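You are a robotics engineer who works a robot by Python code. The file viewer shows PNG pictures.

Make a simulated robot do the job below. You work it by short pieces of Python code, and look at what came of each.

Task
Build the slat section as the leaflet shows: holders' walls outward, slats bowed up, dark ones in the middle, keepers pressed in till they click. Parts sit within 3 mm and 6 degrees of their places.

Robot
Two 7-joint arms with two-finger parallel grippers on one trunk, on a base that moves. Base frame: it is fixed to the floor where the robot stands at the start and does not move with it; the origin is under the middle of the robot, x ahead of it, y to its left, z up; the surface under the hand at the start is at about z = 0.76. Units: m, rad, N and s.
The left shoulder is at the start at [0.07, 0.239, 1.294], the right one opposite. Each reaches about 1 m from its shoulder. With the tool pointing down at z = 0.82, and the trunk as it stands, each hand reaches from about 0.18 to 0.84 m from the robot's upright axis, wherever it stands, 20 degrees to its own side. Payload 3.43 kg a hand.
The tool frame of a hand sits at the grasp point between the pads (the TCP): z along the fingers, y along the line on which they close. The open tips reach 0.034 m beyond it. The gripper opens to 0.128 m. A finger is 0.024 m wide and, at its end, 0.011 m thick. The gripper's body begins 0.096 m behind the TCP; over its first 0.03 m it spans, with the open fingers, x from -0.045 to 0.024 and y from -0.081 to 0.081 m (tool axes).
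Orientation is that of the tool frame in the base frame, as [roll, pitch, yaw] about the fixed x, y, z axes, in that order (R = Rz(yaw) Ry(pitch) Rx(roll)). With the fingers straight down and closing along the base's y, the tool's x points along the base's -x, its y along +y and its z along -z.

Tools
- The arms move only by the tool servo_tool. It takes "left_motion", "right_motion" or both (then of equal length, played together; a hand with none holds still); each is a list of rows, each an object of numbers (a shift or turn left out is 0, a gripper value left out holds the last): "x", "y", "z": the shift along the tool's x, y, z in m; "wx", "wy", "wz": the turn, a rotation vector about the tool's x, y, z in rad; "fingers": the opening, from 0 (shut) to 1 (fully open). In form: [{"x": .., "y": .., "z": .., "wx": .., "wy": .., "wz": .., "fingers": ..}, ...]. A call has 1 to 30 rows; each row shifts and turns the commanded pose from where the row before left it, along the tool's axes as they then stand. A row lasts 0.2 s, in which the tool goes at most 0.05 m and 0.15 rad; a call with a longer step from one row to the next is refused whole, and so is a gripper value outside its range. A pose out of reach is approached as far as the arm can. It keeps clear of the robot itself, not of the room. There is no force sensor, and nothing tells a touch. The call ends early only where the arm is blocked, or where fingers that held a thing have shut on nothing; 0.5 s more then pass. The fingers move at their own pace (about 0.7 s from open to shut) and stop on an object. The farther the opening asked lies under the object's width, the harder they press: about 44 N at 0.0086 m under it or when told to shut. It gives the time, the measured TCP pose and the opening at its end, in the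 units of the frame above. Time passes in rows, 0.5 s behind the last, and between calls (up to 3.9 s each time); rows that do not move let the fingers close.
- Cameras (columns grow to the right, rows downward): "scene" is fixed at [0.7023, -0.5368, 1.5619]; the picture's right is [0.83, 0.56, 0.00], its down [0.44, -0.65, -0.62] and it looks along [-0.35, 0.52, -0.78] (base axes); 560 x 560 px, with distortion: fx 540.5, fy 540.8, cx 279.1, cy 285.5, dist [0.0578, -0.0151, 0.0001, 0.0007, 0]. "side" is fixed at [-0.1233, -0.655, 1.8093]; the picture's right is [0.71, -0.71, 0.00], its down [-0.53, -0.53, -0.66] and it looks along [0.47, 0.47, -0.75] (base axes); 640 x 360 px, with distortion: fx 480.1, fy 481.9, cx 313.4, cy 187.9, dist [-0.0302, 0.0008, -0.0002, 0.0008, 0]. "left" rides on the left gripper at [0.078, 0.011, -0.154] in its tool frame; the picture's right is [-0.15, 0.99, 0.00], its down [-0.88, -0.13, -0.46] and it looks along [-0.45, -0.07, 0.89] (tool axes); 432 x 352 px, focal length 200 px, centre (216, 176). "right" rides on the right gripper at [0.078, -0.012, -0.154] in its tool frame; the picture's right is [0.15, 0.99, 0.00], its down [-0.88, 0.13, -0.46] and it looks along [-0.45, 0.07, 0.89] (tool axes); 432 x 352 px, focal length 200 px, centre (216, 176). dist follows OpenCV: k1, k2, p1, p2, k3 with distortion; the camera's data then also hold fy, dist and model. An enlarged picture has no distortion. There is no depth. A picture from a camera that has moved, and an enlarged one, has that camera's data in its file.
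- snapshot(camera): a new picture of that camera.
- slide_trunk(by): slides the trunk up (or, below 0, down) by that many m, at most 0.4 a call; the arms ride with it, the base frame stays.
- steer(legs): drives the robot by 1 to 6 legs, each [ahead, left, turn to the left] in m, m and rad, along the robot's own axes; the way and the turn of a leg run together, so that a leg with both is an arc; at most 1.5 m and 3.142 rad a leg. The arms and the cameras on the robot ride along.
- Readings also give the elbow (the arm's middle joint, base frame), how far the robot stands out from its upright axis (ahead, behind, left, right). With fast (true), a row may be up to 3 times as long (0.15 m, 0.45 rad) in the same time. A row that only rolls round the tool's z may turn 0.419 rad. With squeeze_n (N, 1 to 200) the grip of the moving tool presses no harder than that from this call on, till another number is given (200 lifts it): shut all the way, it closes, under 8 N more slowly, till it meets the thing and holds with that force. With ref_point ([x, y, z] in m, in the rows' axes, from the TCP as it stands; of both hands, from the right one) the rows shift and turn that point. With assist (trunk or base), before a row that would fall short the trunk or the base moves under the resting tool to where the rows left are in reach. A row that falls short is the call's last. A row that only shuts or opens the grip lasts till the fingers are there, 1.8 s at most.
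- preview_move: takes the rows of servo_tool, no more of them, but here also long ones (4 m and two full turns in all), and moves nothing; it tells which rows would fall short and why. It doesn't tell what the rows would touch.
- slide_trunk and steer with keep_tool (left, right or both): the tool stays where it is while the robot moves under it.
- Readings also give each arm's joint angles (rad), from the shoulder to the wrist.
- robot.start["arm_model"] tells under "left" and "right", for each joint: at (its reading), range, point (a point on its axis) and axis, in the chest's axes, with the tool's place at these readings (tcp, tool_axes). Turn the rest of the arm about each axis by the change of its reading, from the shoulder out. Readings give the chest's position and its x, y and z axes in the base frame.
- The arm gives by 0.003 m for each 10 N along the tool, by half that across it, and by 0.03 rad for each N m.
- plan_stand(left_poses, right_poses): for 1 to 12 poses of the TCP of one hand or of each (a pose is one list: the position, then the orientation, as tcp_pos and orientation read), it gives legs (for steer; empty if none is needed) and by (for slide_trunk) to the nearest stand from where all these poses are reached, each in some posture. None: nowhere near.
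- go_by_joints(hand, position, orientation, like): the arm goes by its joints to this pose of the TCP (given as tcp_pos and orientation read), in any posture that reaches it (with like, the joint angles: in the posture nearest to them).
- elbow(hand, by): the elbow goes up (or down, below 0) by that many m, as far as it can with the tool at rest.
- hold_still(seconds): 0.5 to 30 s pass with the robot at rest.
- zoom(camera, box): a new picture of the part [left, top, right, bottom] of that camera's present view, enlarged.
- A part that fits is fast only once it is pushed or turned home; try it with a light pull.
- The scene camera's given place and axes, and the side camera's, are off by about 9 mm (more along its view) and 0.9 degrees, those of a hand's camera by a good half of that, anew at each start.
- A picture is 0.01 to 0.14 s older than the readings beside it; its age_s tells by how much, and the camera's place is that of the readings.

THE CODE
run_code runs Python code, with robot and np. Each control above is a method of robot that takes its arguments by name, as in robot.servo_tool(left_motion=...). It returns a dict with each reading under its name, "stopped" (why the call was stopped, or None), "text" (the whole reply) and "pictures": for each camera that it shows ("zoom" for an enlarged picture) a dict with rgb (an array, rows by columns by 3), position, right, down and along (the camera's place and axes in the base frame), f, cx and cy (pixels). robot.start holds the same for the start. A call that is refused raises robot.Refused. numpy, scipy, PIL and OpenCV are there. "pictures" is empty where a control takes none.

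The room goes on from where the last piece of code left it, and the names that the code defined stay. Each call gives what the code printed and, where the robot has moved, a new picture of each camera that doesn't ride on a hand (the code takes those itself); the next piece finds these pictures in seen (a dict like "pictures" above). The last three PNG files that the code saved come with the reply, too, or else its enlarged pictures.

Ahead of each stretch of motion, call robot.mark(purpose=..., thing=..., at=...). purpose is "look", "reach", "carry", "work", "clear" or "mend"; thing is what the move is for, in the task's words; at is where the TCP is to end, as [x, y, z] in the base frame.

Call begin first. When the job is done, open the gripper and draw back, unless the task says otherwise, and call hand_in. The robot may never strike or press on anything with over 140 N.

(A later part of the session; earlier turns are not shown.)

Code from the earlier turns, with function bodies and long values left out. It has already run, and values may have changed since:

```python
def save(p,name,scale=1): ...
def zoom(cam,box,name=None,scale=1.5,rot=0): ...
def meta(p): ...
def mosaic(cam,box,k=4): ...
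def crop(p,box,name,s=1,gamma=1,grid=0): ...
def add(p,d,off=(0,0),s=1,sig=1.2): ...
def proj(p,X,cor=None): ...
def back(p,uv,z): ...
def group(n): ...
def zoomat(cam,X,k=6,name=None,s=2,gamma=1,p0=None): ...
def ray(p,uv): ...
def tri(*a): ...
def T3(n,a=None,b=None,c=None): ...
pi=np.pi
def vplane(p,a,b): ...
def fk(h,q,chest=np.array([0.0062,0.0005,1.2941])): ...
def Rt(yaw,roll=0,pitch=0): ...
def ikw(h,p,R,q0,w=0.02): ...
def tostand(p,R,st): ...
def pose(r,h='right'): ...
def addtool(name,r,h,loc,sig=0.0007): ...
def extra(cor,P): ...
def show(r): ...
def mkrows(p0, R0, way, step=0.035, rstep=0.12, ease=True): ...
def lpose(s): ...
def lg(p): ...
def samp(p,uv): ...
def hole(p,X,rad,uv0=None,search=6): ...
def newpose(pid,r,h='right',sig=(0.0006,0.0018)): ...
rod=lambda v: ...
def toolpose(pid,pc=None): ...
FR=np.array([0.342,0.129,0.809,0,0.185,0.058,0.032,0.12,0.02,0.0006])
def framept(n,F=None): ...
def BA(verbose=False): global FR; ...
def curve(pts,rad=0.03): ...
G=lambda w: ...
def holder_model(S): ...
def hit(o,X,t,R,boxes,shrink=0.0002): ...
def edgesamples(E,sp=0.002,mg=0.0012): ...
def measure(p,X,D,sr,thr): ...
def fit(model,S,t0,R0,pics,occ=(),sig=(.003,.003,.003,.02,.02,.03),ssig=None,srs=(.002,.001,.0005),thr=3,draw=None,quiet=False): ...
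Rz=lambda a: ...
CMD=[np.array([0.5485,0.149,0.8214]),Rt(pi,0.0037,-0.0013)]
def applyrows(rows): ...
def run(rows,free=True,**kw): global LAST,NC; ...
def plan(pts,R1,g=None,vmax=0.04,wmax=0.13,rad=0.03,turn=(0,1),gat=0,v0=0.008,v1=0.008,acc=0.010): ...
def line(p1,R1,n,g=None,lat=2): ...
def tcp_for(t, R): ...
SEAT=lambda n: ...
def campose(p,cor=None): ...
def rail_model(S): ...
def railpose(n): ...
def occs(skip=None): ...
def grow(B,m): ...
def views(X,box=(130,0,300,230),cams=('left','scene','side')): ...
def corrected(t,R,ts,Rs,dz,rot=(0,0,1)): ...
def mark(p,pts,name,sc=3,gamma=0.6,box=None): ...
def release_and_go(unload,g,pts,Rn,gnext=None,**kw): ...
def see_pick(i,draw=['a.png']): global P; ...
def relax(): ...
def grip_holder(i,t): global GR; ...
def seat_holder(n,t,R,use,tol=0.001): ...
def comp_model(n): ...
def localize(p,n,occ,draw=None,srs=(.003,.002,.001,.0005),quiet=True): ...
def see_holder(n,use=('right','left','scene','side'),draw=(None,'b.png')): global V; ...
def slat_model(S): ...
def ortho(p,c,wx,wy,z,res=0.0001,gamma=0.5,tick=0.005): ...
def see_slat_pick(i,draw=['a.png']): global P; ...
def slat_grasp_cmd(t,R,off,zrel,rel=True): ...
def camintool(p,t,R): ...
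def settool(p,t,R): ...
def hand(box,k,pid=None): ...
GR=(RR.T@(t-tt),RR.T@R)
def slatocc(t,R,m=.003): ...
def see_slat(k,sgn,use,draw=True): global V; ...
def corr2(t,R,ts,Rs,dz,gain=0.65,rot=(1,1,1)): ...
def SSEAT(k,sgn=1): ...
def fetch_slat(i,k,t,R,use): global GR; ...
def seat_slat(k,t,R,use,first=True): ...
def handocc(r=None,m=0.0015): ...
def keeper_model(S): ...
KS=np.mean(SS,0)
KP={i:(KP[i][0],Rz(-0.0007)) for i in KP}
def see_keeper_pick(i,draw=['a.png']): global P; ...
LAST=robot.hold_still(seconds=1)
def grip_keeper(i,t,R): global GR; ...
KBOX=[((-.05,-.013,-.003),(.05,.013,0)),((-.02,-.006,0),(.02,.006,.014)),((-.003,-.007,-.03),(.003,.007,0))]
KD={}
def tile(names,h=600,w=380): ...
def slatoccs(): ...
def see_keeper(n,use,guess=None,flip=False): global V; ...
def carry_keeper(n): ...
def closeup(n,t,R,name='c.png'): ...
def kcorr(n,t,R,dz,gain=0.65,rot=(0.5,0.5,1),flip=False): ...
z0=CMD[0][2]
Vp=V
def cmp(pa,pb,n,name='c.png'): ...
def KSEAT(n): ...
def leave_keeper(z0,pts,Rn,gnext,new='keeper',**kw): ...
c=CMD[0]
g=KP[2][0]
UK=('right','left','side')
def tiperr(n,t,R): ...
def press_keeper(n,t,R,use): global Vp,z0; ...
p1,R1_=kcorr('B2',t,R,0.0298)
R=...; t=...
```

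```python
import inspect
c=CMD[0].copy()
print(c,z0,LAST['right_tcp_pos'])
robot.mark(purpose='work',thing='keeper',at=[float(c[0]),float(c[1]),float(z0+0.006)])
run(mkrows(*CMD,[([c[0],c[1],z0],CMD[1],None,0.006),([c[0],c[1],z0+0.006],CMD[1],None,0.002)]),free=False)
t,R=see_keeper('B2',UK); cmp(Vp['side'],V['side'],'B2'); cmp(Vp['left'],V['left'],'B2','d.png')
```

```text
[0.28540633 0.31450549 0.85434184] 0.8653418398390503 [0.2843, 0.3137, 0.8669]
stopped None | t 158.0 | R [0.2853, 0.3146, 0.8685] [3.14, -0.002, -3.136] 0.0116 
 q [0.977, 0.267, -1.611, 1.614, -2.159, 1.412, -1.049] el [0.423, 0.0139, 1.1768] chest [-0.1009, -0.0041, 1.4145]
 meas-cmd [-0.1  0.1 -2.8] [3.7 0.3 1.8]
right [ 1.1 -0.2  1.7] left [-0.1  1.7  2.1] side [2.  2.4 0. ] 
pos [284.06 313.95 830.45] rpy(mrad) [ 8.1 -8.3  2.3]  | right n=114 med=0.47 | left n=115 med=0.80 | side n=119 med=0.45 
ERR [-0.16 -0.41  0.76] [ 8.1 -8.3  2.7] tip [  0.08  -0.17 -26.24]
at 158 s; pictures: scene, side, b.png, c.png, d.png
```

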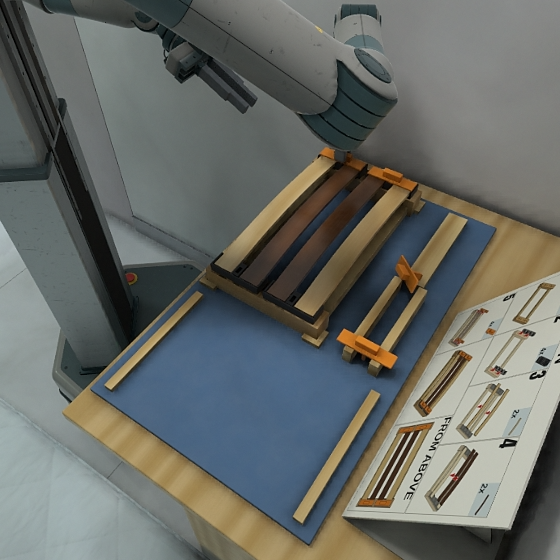

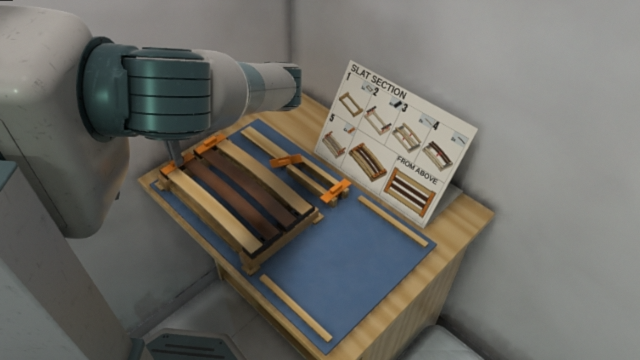

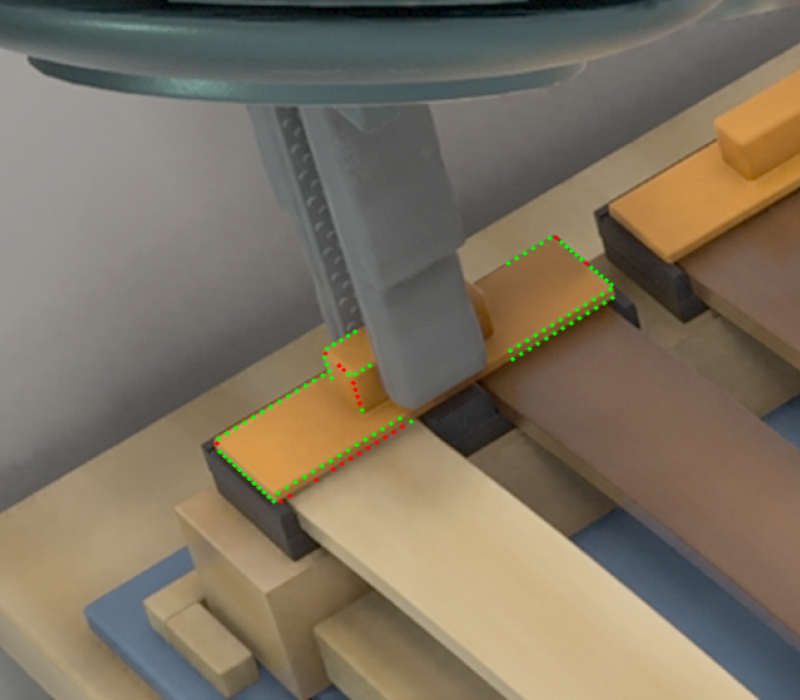

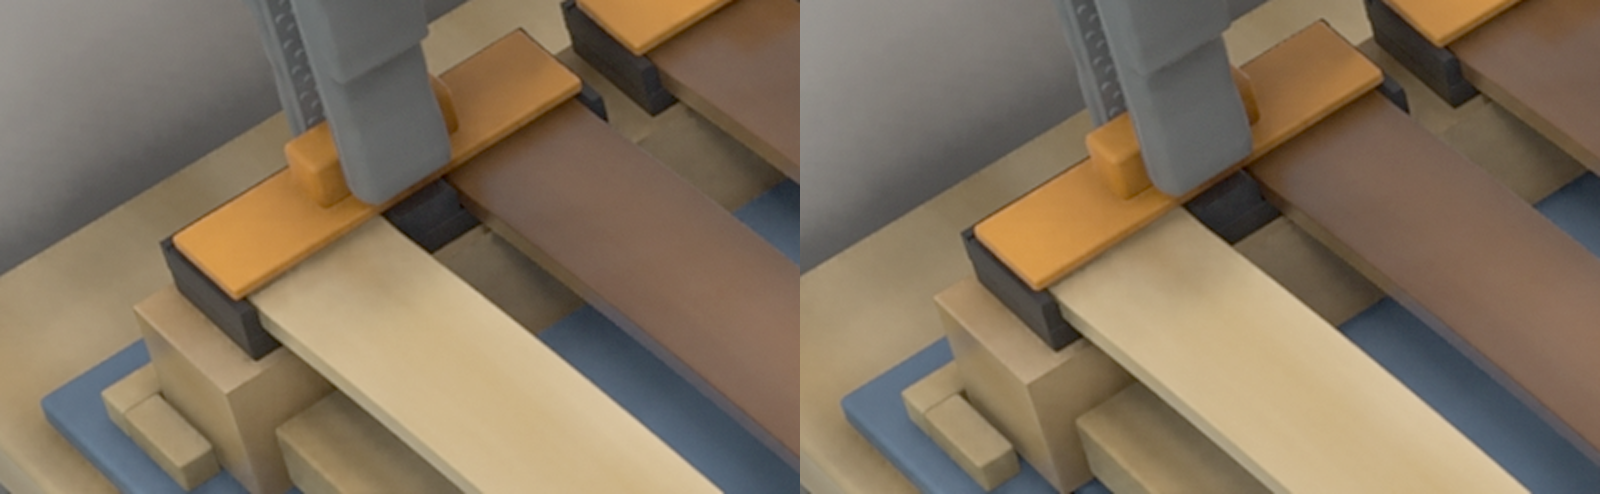

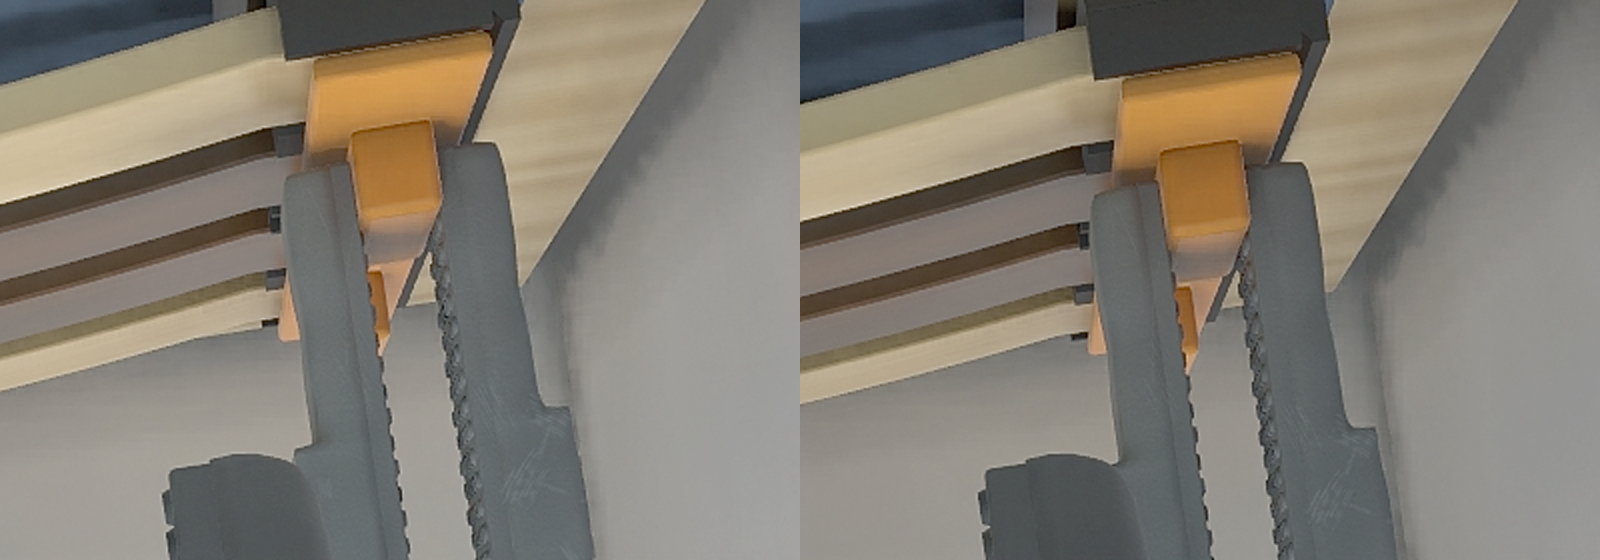

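```python
KD['B2']=1
g=KP[1][0]; c=CMD[0].copy()
leave_keeper(z0,[[c[0],c[1],0.903],[g[0],g[1],0.897],[g[0],g[1],0.870]],Rt(pi),None,rad=0.016,v0=0.005,v1=0.004,acc=0.008)
t,R=see_keeper_pick(1)
```

```text
stopped None | t 158.9 | R [0.2855, 0.3143, 0.8641] [-3.138, -0.001, -3.138] 0.0234 
 q [0.974, 0.262, -1.614, 1.597, -2.159, 1.405, -1.058] el [0.4201, 0.0098, 1.176] chest [-0.1008, -0.0044, 1.4132]
 meas-cmd [ 0.1 -0.2 -0.2] [-1.5 -0.7 -0.2]
17 rows
stopped None | t 163.3 | R [0.5475, -0.0589, 0.8697] [-3.14, -0.001, -3.136] 0.0235 
 q [0.922, 1.147, -1.585, 1.749, -1.981, 1.04, -1.74] el [0.47, -0.33, 1.2874] chest [-0.1, -0.0063, 1.413]
 meas-cmd [ 0.1  1.1 -0.3] [-1.6  1.   5.6]
pos [546.99 -60.61 806.2 ] rpy(mrad) [-0.1  0.5  2.2]  | right n=153 med=0.47 
in tool [ 0.46 -1.61 63.51]
at 163 s; pictures: scene, side, a.png
```

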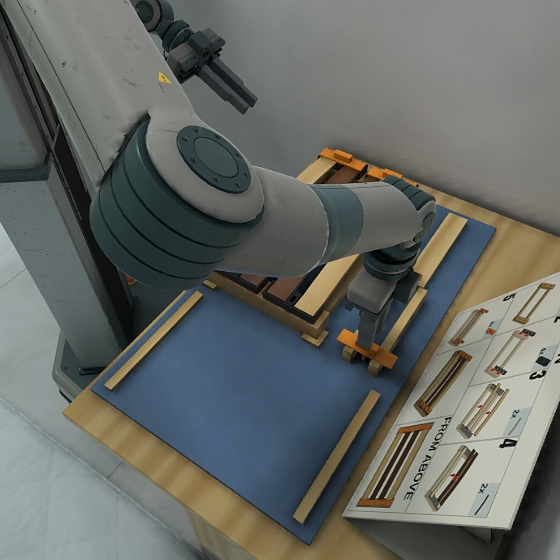

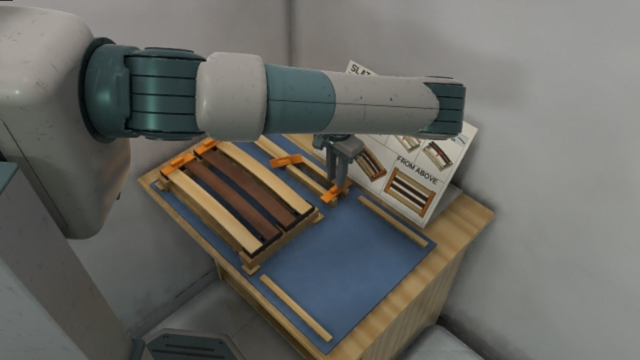

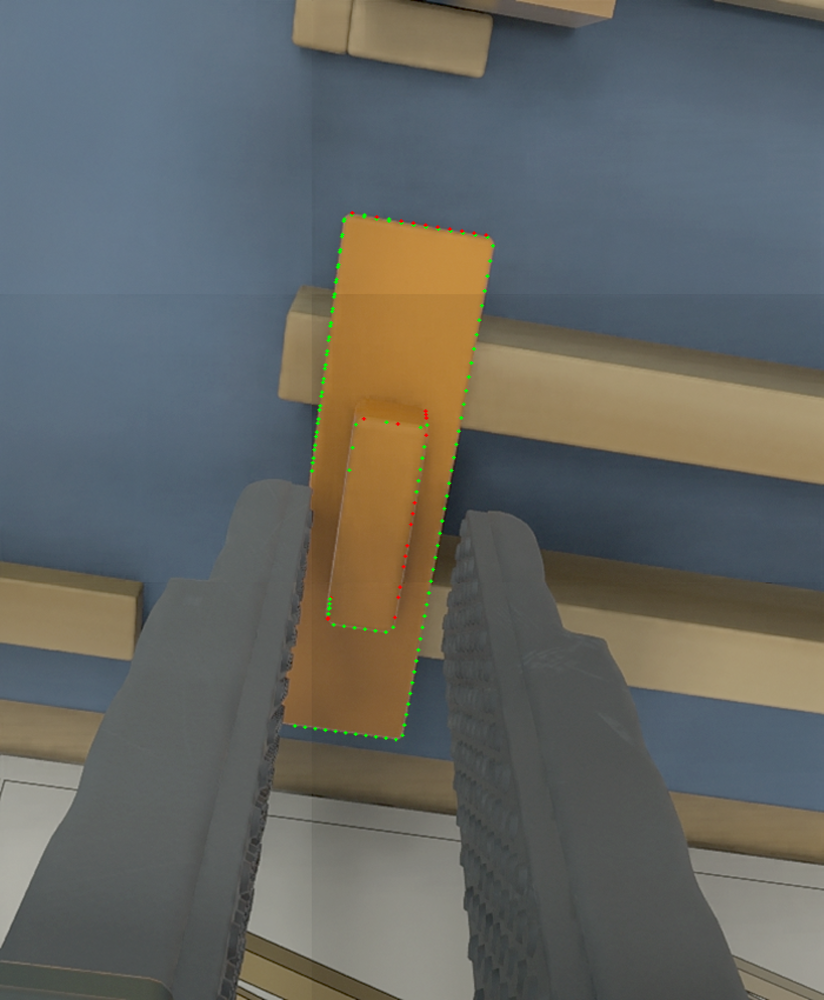

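```python
robot.mark(purpose='reach',thing='keeper',at=[float(t[0]),float(t[1]),0.8412])
ok=grip_keeper(1,t,R); print(ok, GR[0])
```

```text
stopped None | t 164.4 | R [0.5467, -0.0597, 0.8417] [3.139, 0.004, -3.139] 0.0235 
 q [0.906, 1.115, -1.623, 1.695, -2.0, 0.979, -1.737] el [0.471, -0.3245, 1.2758] chest [-0.1, -0.0062, 1.4128]
 meas-cmd [-0.4  0.3  0.5] [ 2.8 -4.1  1.8]
pos [546.61 -60.68 805.37] rpy(mrad) [ 0.4  0.4 -1.8]  | right n=151 med=0.41 
in tool [ 0.24 -1.07 36.33]
stopped None | t 165.0 | R [0.5464, -0.0593, 0.8415] [3.139, 0.002, -3.139] 0.0118 
 q [0.906, 1.114, -1.623, 1.693, -1.998, 0.979, -1.737] el [0.4703, -0.3249, 1.2775] chest [-0.1001, -0.0062, 1.4128]
 meas-cmd [-0.7  0.7  0.3] [ 2.8 -2.1  1.8]
pos [546.67 -60.1  805.3 ] rpy(mrad) [ 0.  -0.   6.1]  | right n=113 med=0.39 
in tool [-0.19 -0.9  36.2 ]
True [-0.00019213 -0.00089857  0.03619969]
at 165 s; pictures: scene, side, a.png
```

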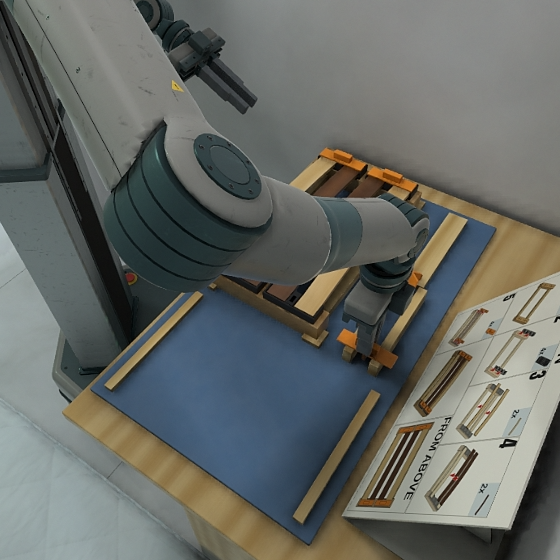

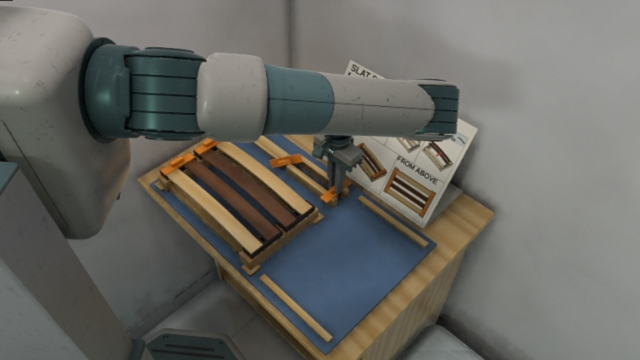

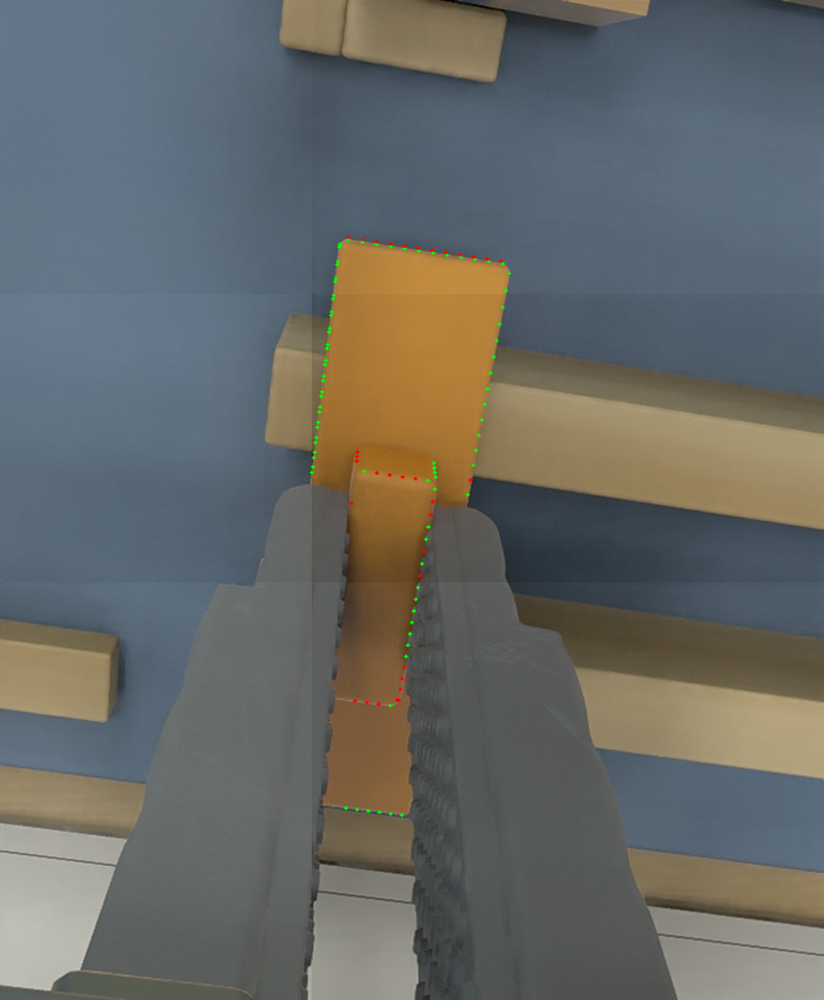

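```python
if carry_keeper('A2'):
    t,R=see_keeper('A2',UK); closeup('A2',t,R)
```

```text
13 every row is in reach
stopped None | t 168.1 | R [0.2847, -0.0534, 0.9016] [3.139, 0.003, 3.136] 0.0118 
 q [0.719, 1.077, -1.693, 2.424, -2.52, 1.354, -0.96] el [0.4502, -0.3264, 1.2383] chest [-0.1003, -0.0072, 1.4134]
 meas-cmd [0.9 1.6 1.7] [ 0.  -1.  -1.6]
right [ 0.2 -0.7  1.3] left [ 0.6  2.3 -0.4] side [0.5 0.2 0. ] 
pos [284.77 -53.66 864.49] rpy(mrad) [-9.1  4.6  4.5]  | right n=93 med=0.53 | left n=146 med=0.65 | side n=87 med=0.54 
ERR [ 0.7   2.14 34.8 ] [-9.1  4.5  4.9] tip [0.57 1.87 7.8 ]
at 168 s; pictures: scene, side, a.png, b.png, c.png
```

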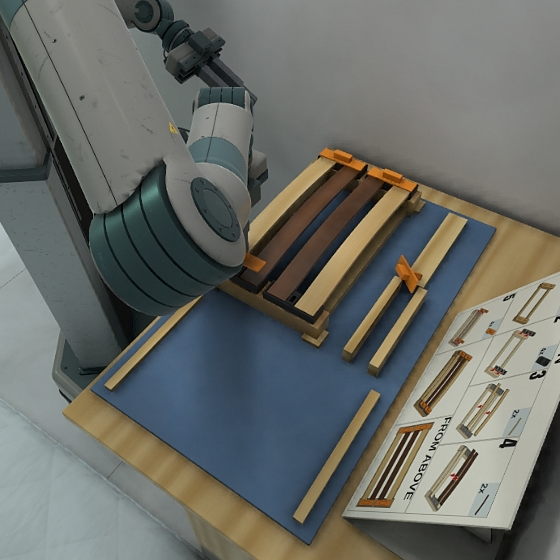

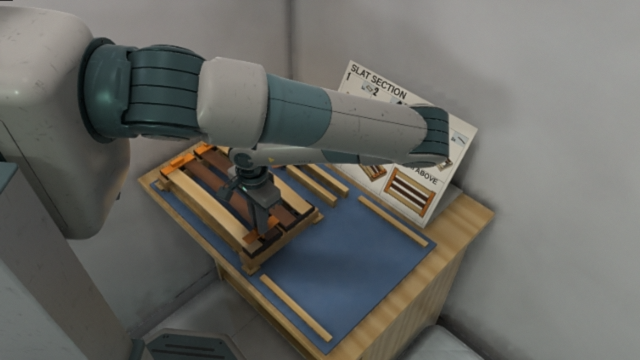

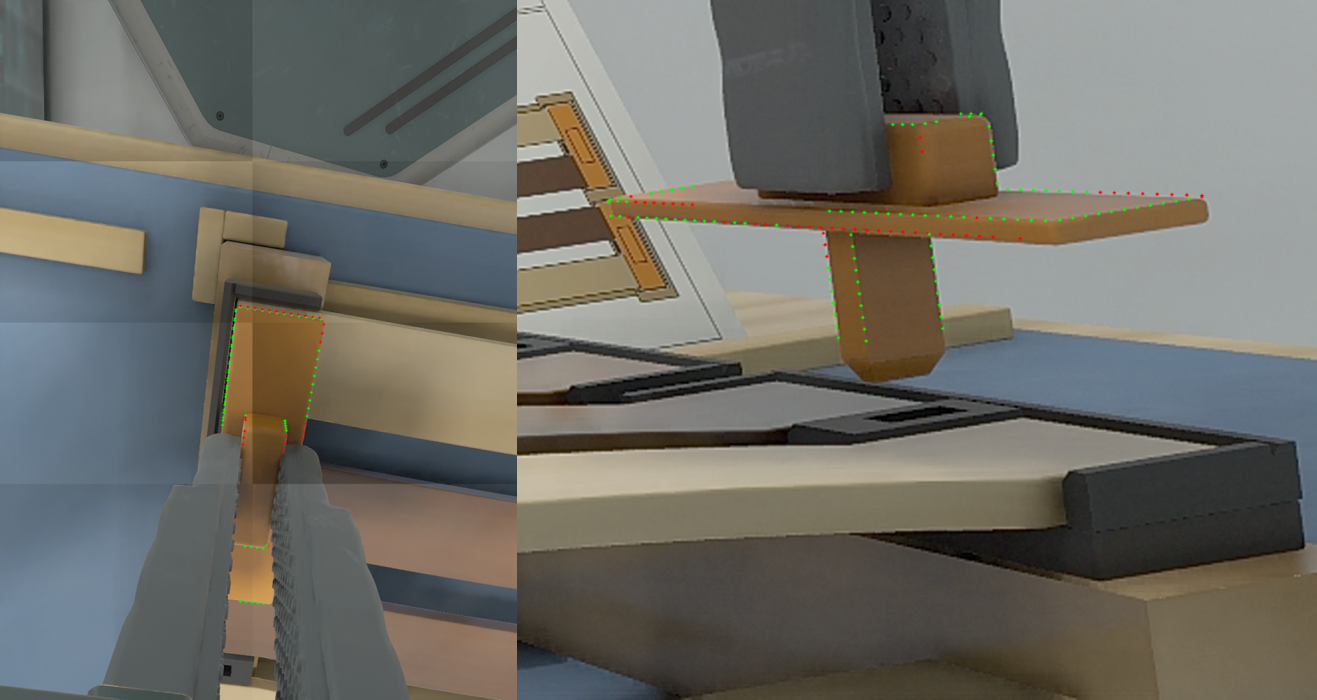

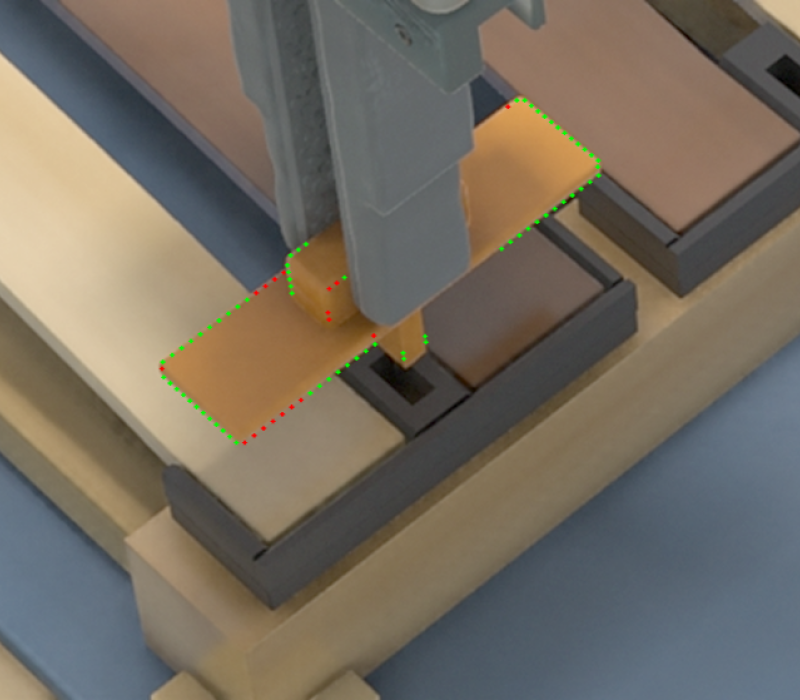

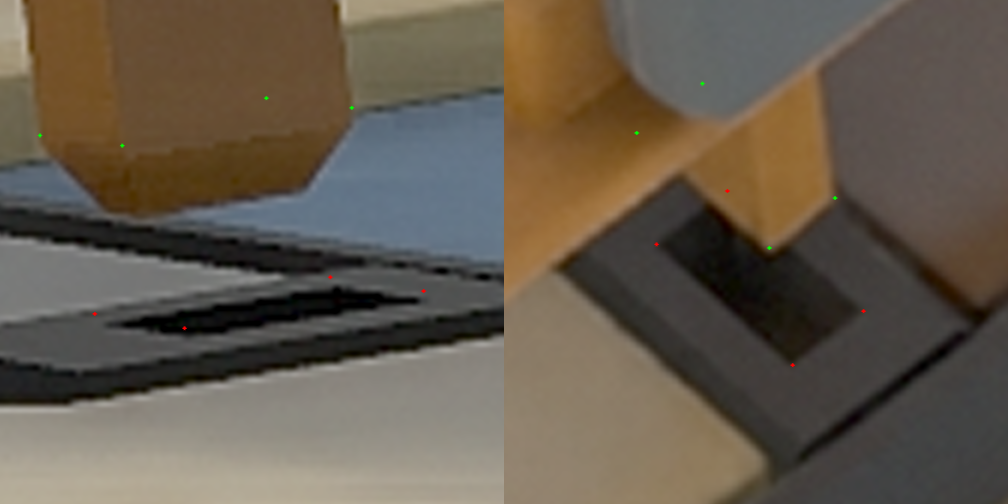

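```python
n='A2'
p1,R1_=kcorr(n,t,R,0.0298); run(line(p1,R1_,2,lat=2),free=False)
t,R=see_keeper(n,UK); closeup(n,t,R); print(tiperr(n,t,R)*1000)
```

```text
stopped None | t 168.9 | R [0.2834, -0.0564, 0.8954] [3.139, 0.002, 3.136] 0.0118 
 q [0.709, 1.077, -1.696, 2.412, -2.532, 1.342, -0.963] el [0.4457, -0.3346, 1.2348] chest [-0.1004, -0.0072, 1.4134]
 meas-cmd [-0.1 -0.2  0.2] [-3.   1.6  1.8]
right [-0.7 -1.3  0.9] left [ 0.6  2.2 -0.4] side [0.4 0.2 0. ] 
pos [284.04 -56.09 858.96] rpy(mrad) [-5.5  2.8  2.1]  | right n=89 med=0.36 | left n=146 med=0.69 | side n=88 med=0.40 
ERR [-0.03 -0.28 29.26] [-5.5  2.8  2.6] tip [-0.11 -0.44  2.26]
[-0.09835846 -0.41513906]
at 169 s; pictures: scene, side, a.png, b.png, c.png
```

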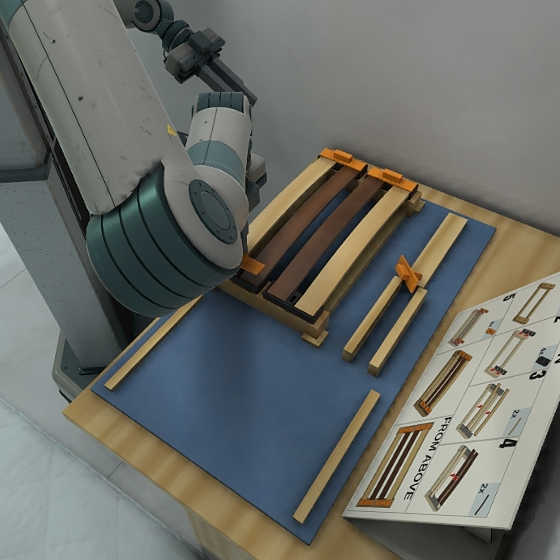

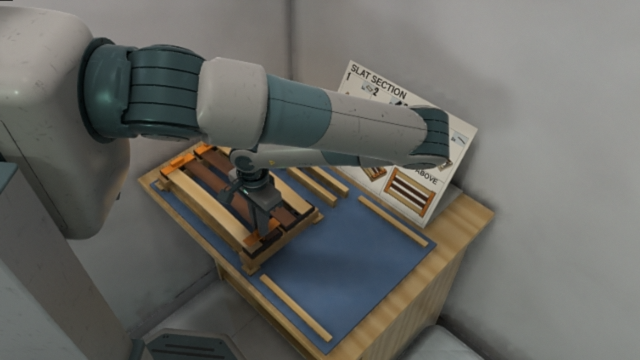

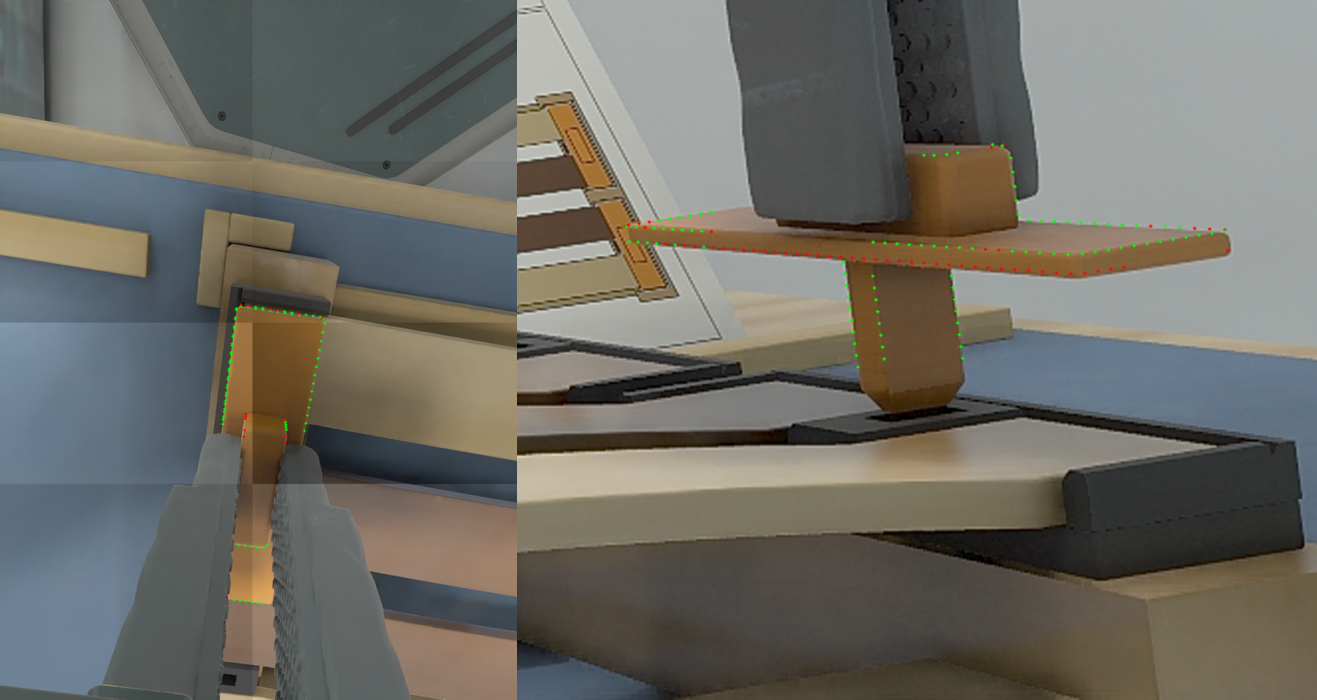

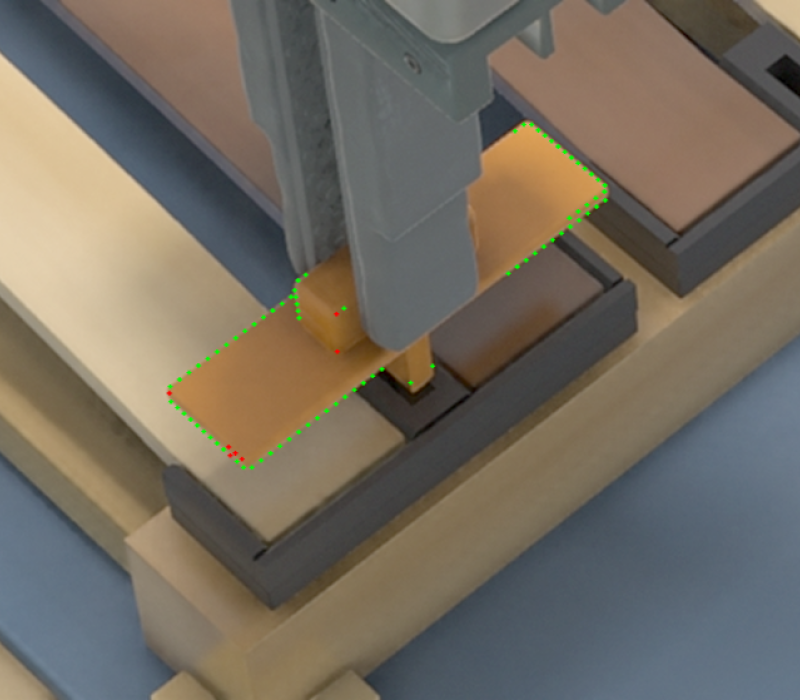

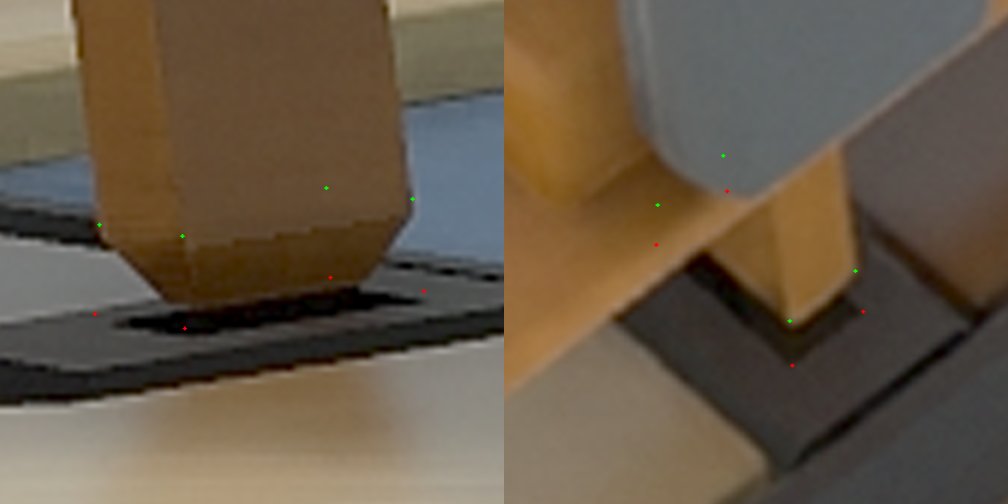

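```python
t,R=press_keeper('A2',t,R,UK); print(z0)
```

```text
stopped None | t 170.2 | R [0.2847, -0.0557, 0.8844] [3.136, 0.007, 3.138] 0.0118 
 q [0.691, 1.068, -1.702, 2.388, -2.557, 1.323, -0.963] el [0.4498, -0.3302, 1.232] chest [-0.1004, -0.0071, 1.4134]
 meas-cmd [1.2 0.3 0.2] [ 0.  -3.4  4.3]
stopped None | t 171.6 | R [0.2835, -0.0555, 0.8679] [3.138, 0.006, 3.135] 0.0118 
 q [0.688, 1.052, -1.73, 2.335, -2.574, 1.281, -0.965] el [0.445, -0.3234, 1.2265] chest [-0.1019, -0.0069, 1.4148]
 meas-cmd [ 0.   0.5 13. ] [-2.  -2.4  1.3]
right [ 0.1 -0.6  1.8] left [0.3 1.4 1. ] side [0.5 0.1 0. ] 
pos [283.65 -55.89 830.2 ] rpy(mrad) [-3.9 -2.6 -0.9]  | right n=93 med=0.52 | left n=114 med=0.72 | side n=88 med=0.19 
ERR [-0.42 -0.08  0.51] [-3.9 -2.6 -0.4] tip [ -0.34  -0.2  -26.49]
0.8658877513873519
at 172 s; pictures: scene, side, a.png, b.png
```

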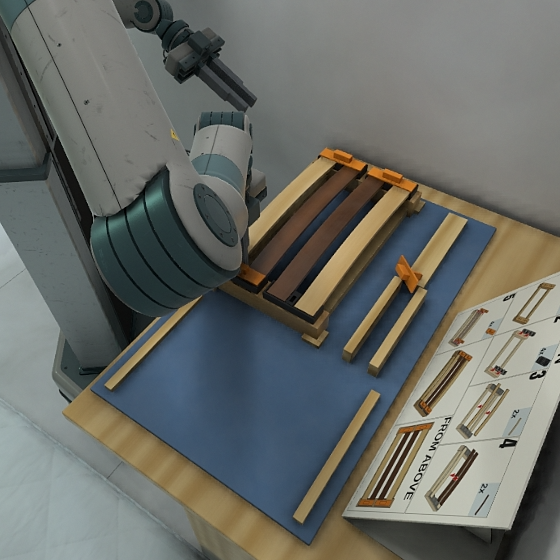

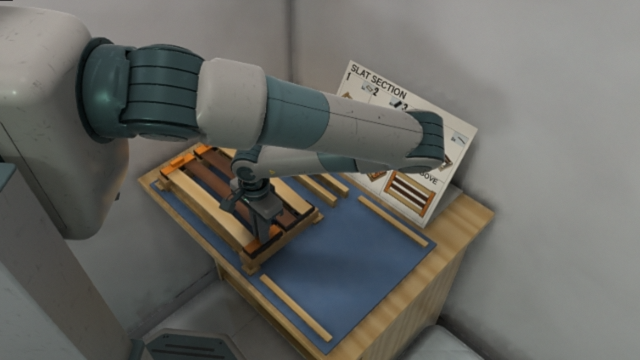

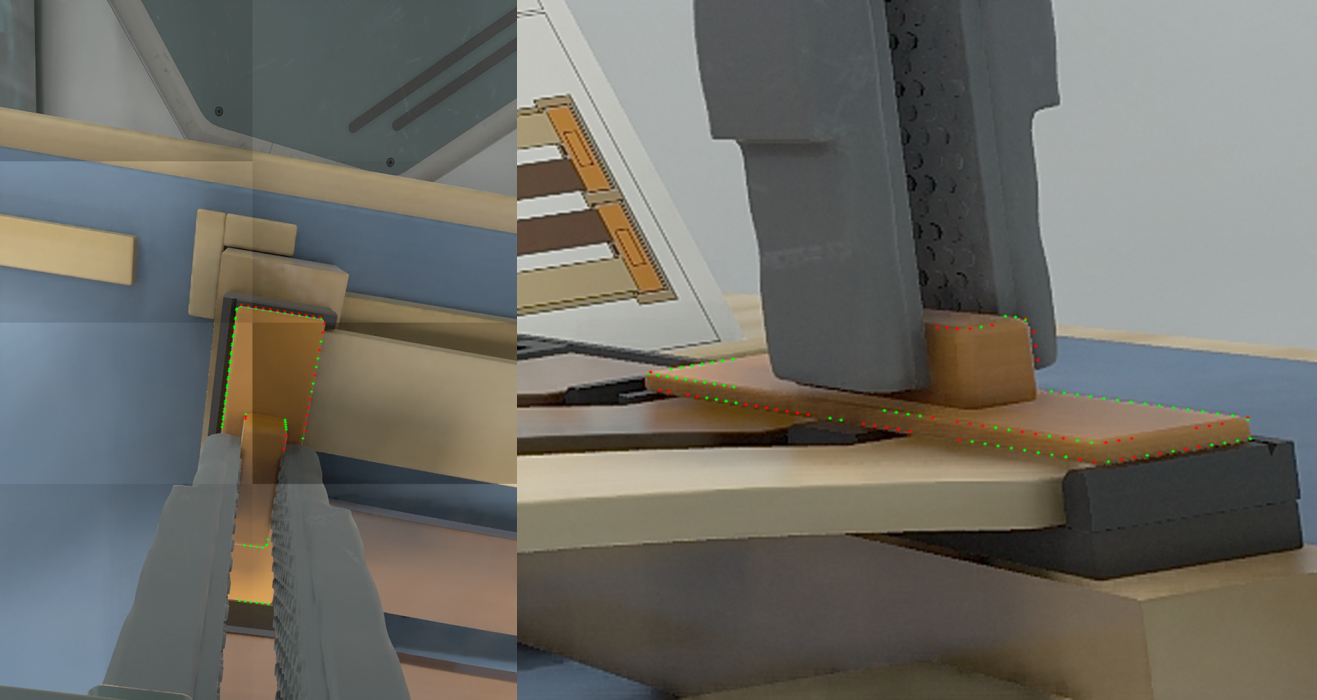

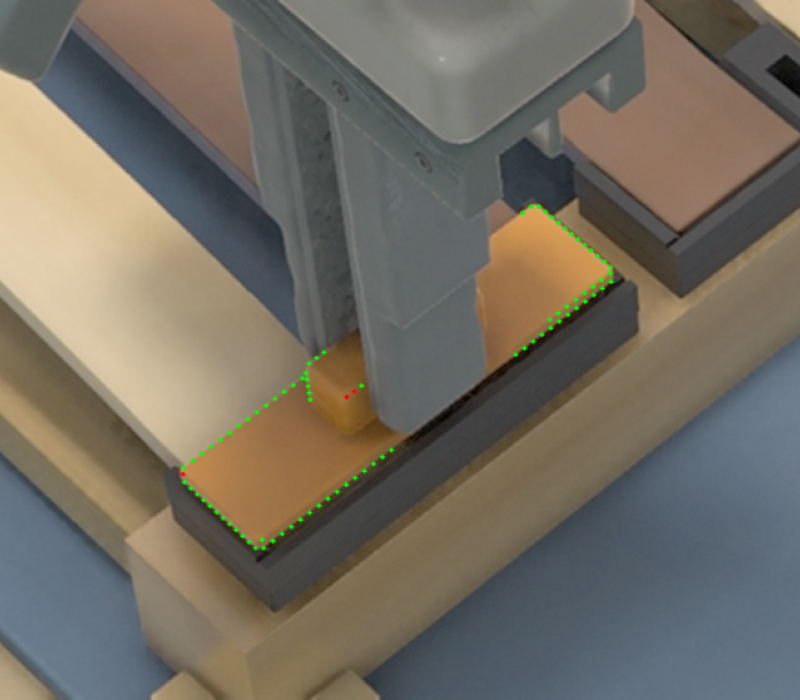

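```python
c=CMD[0].copy()
robot.mark(purpose='work',thing='keeper',at=[float(c[0]),float(c[1]),float(z0+0.006)])
run(mkrows(*CMD,[([c[0],c[1],z0],CMD[1],None,0.006),([c[0],c[1],z0+0.0065],CMD[1],None,0.0022)]),free=False)
t,R=see_keeper('A2',UK); cmp(Vp['side'],V['side'],'A2'); cmp(Vp['left'],V['left'],'A2','d.png')
```

```text
stopped None | t 173.0 | R [0.2843, -0.055, 0.8691] [-3.141, 0.004, 3.138] 0.0118 
 q [0.691, 1.052, -1.728, 2.347, -2.569, 1.295, -0.963] el [0.4482, -0.3266, 1.2273] chest [-0.0999, -0.0051, 1.4135]
 meas-cmd [ 0.8  1.  -3.3] [-6.2 -0.4  4.3]
right [ 0.8 -0.4  2.8] left [0.5 1.  1.8] side [2.3 1.4 0.1] 
pos [283.39 -55.88 831.77] rpy(mrad) [-1.  21.7 -4.5]  | right n=109 med=0.48 | left n=49 med=0.73 | side n=61 med=0.38 
ERR [-0.68 -0.07  2.08] [-0.9 21.7 -4.1] tip [ -1.33  -0.1  -24.91]
at 173 s; pictures: scene, side, b.png, c.png, d.png
```

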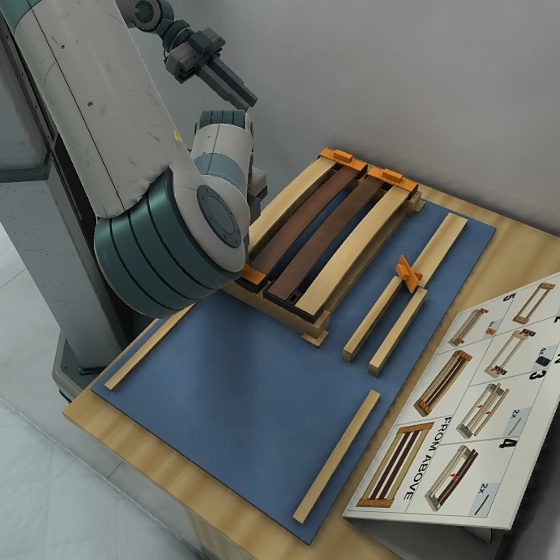

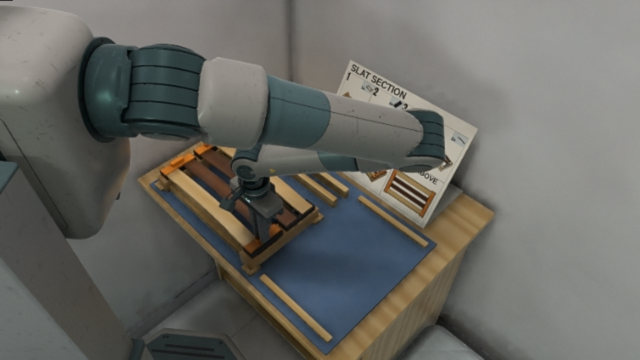

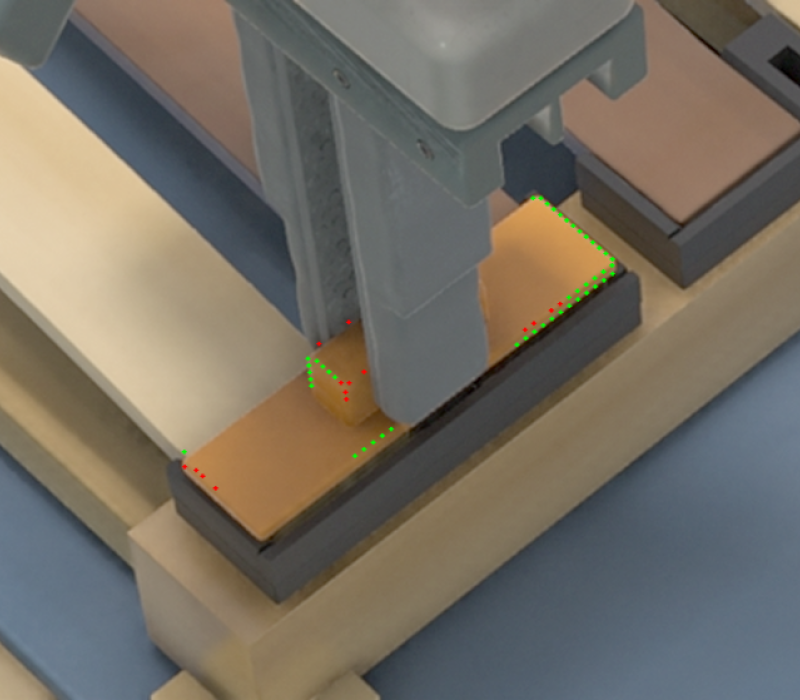

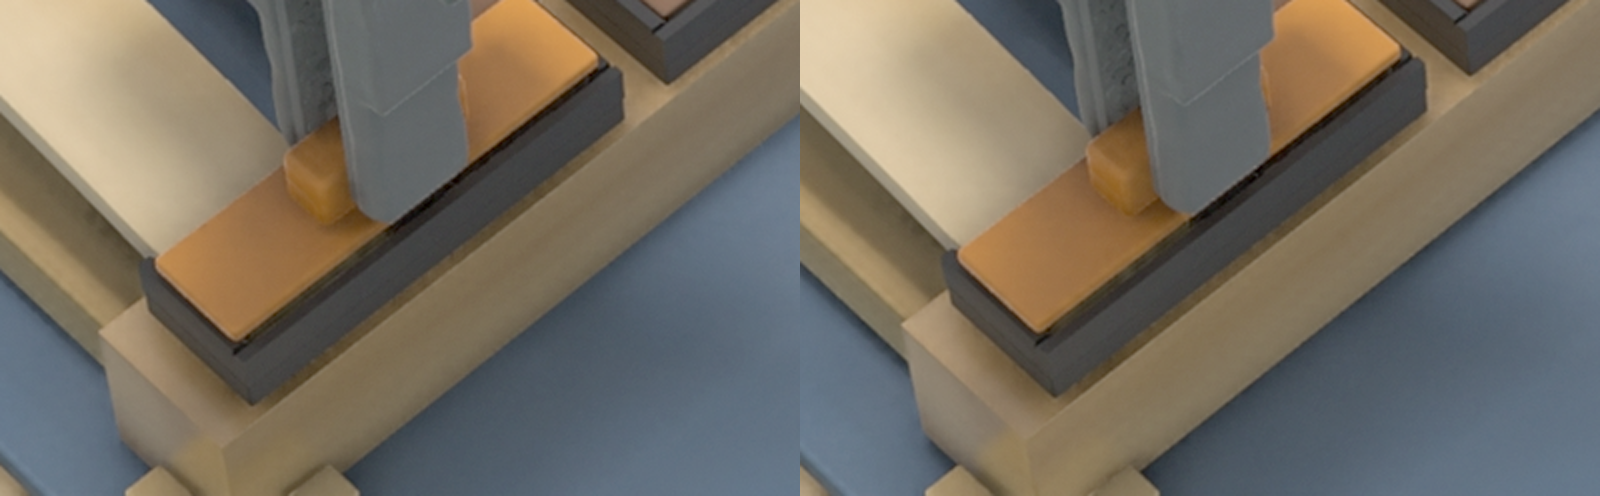

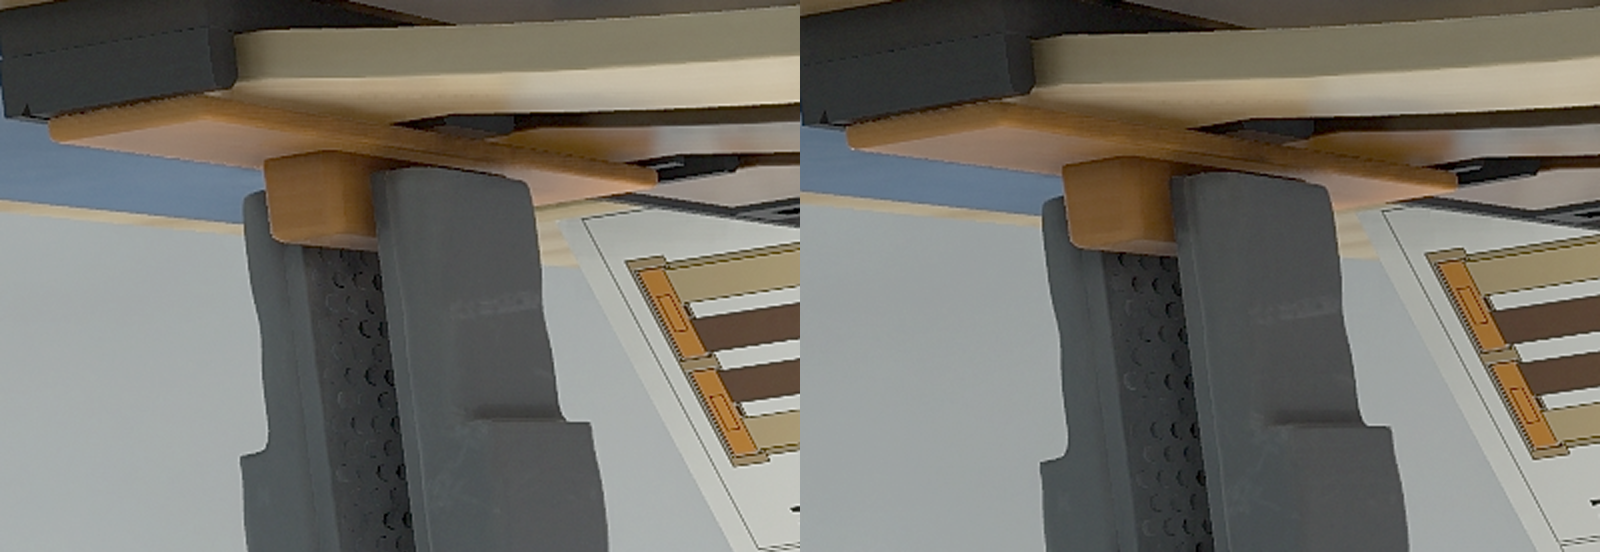

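```python
KD['A2']=1
print(KP[4])
ps=zoomat('scene',KP[4][0],6,'k.png',2,0.7)
print(KS,KBOX)
```

```text
(array([0.52918898, 0.12477001, 0.80015285]), array([[ 0.59442179,  0.03550355, -0.8033693 ],
       [-0.71888681,  0.4711565 , -0.51109031],
       [ 0.36036715,  0.88133481,  0.30558873]]))
[0.04994885 0.01286871 0.00297477 0.01951013 0.00609895 0.01397062 0.00306178 0.00704954 0.026     ] [((-0.05, -0.013, -0.003), (0.05, 0.013, 0)), ((-0.02, -0.006, 0), (0.02, 0.006, 0.014)), ((-0.003, -0.007, -0.03), (0.003, 0.007, 0))]
at 173 s; pictures: k.png
```

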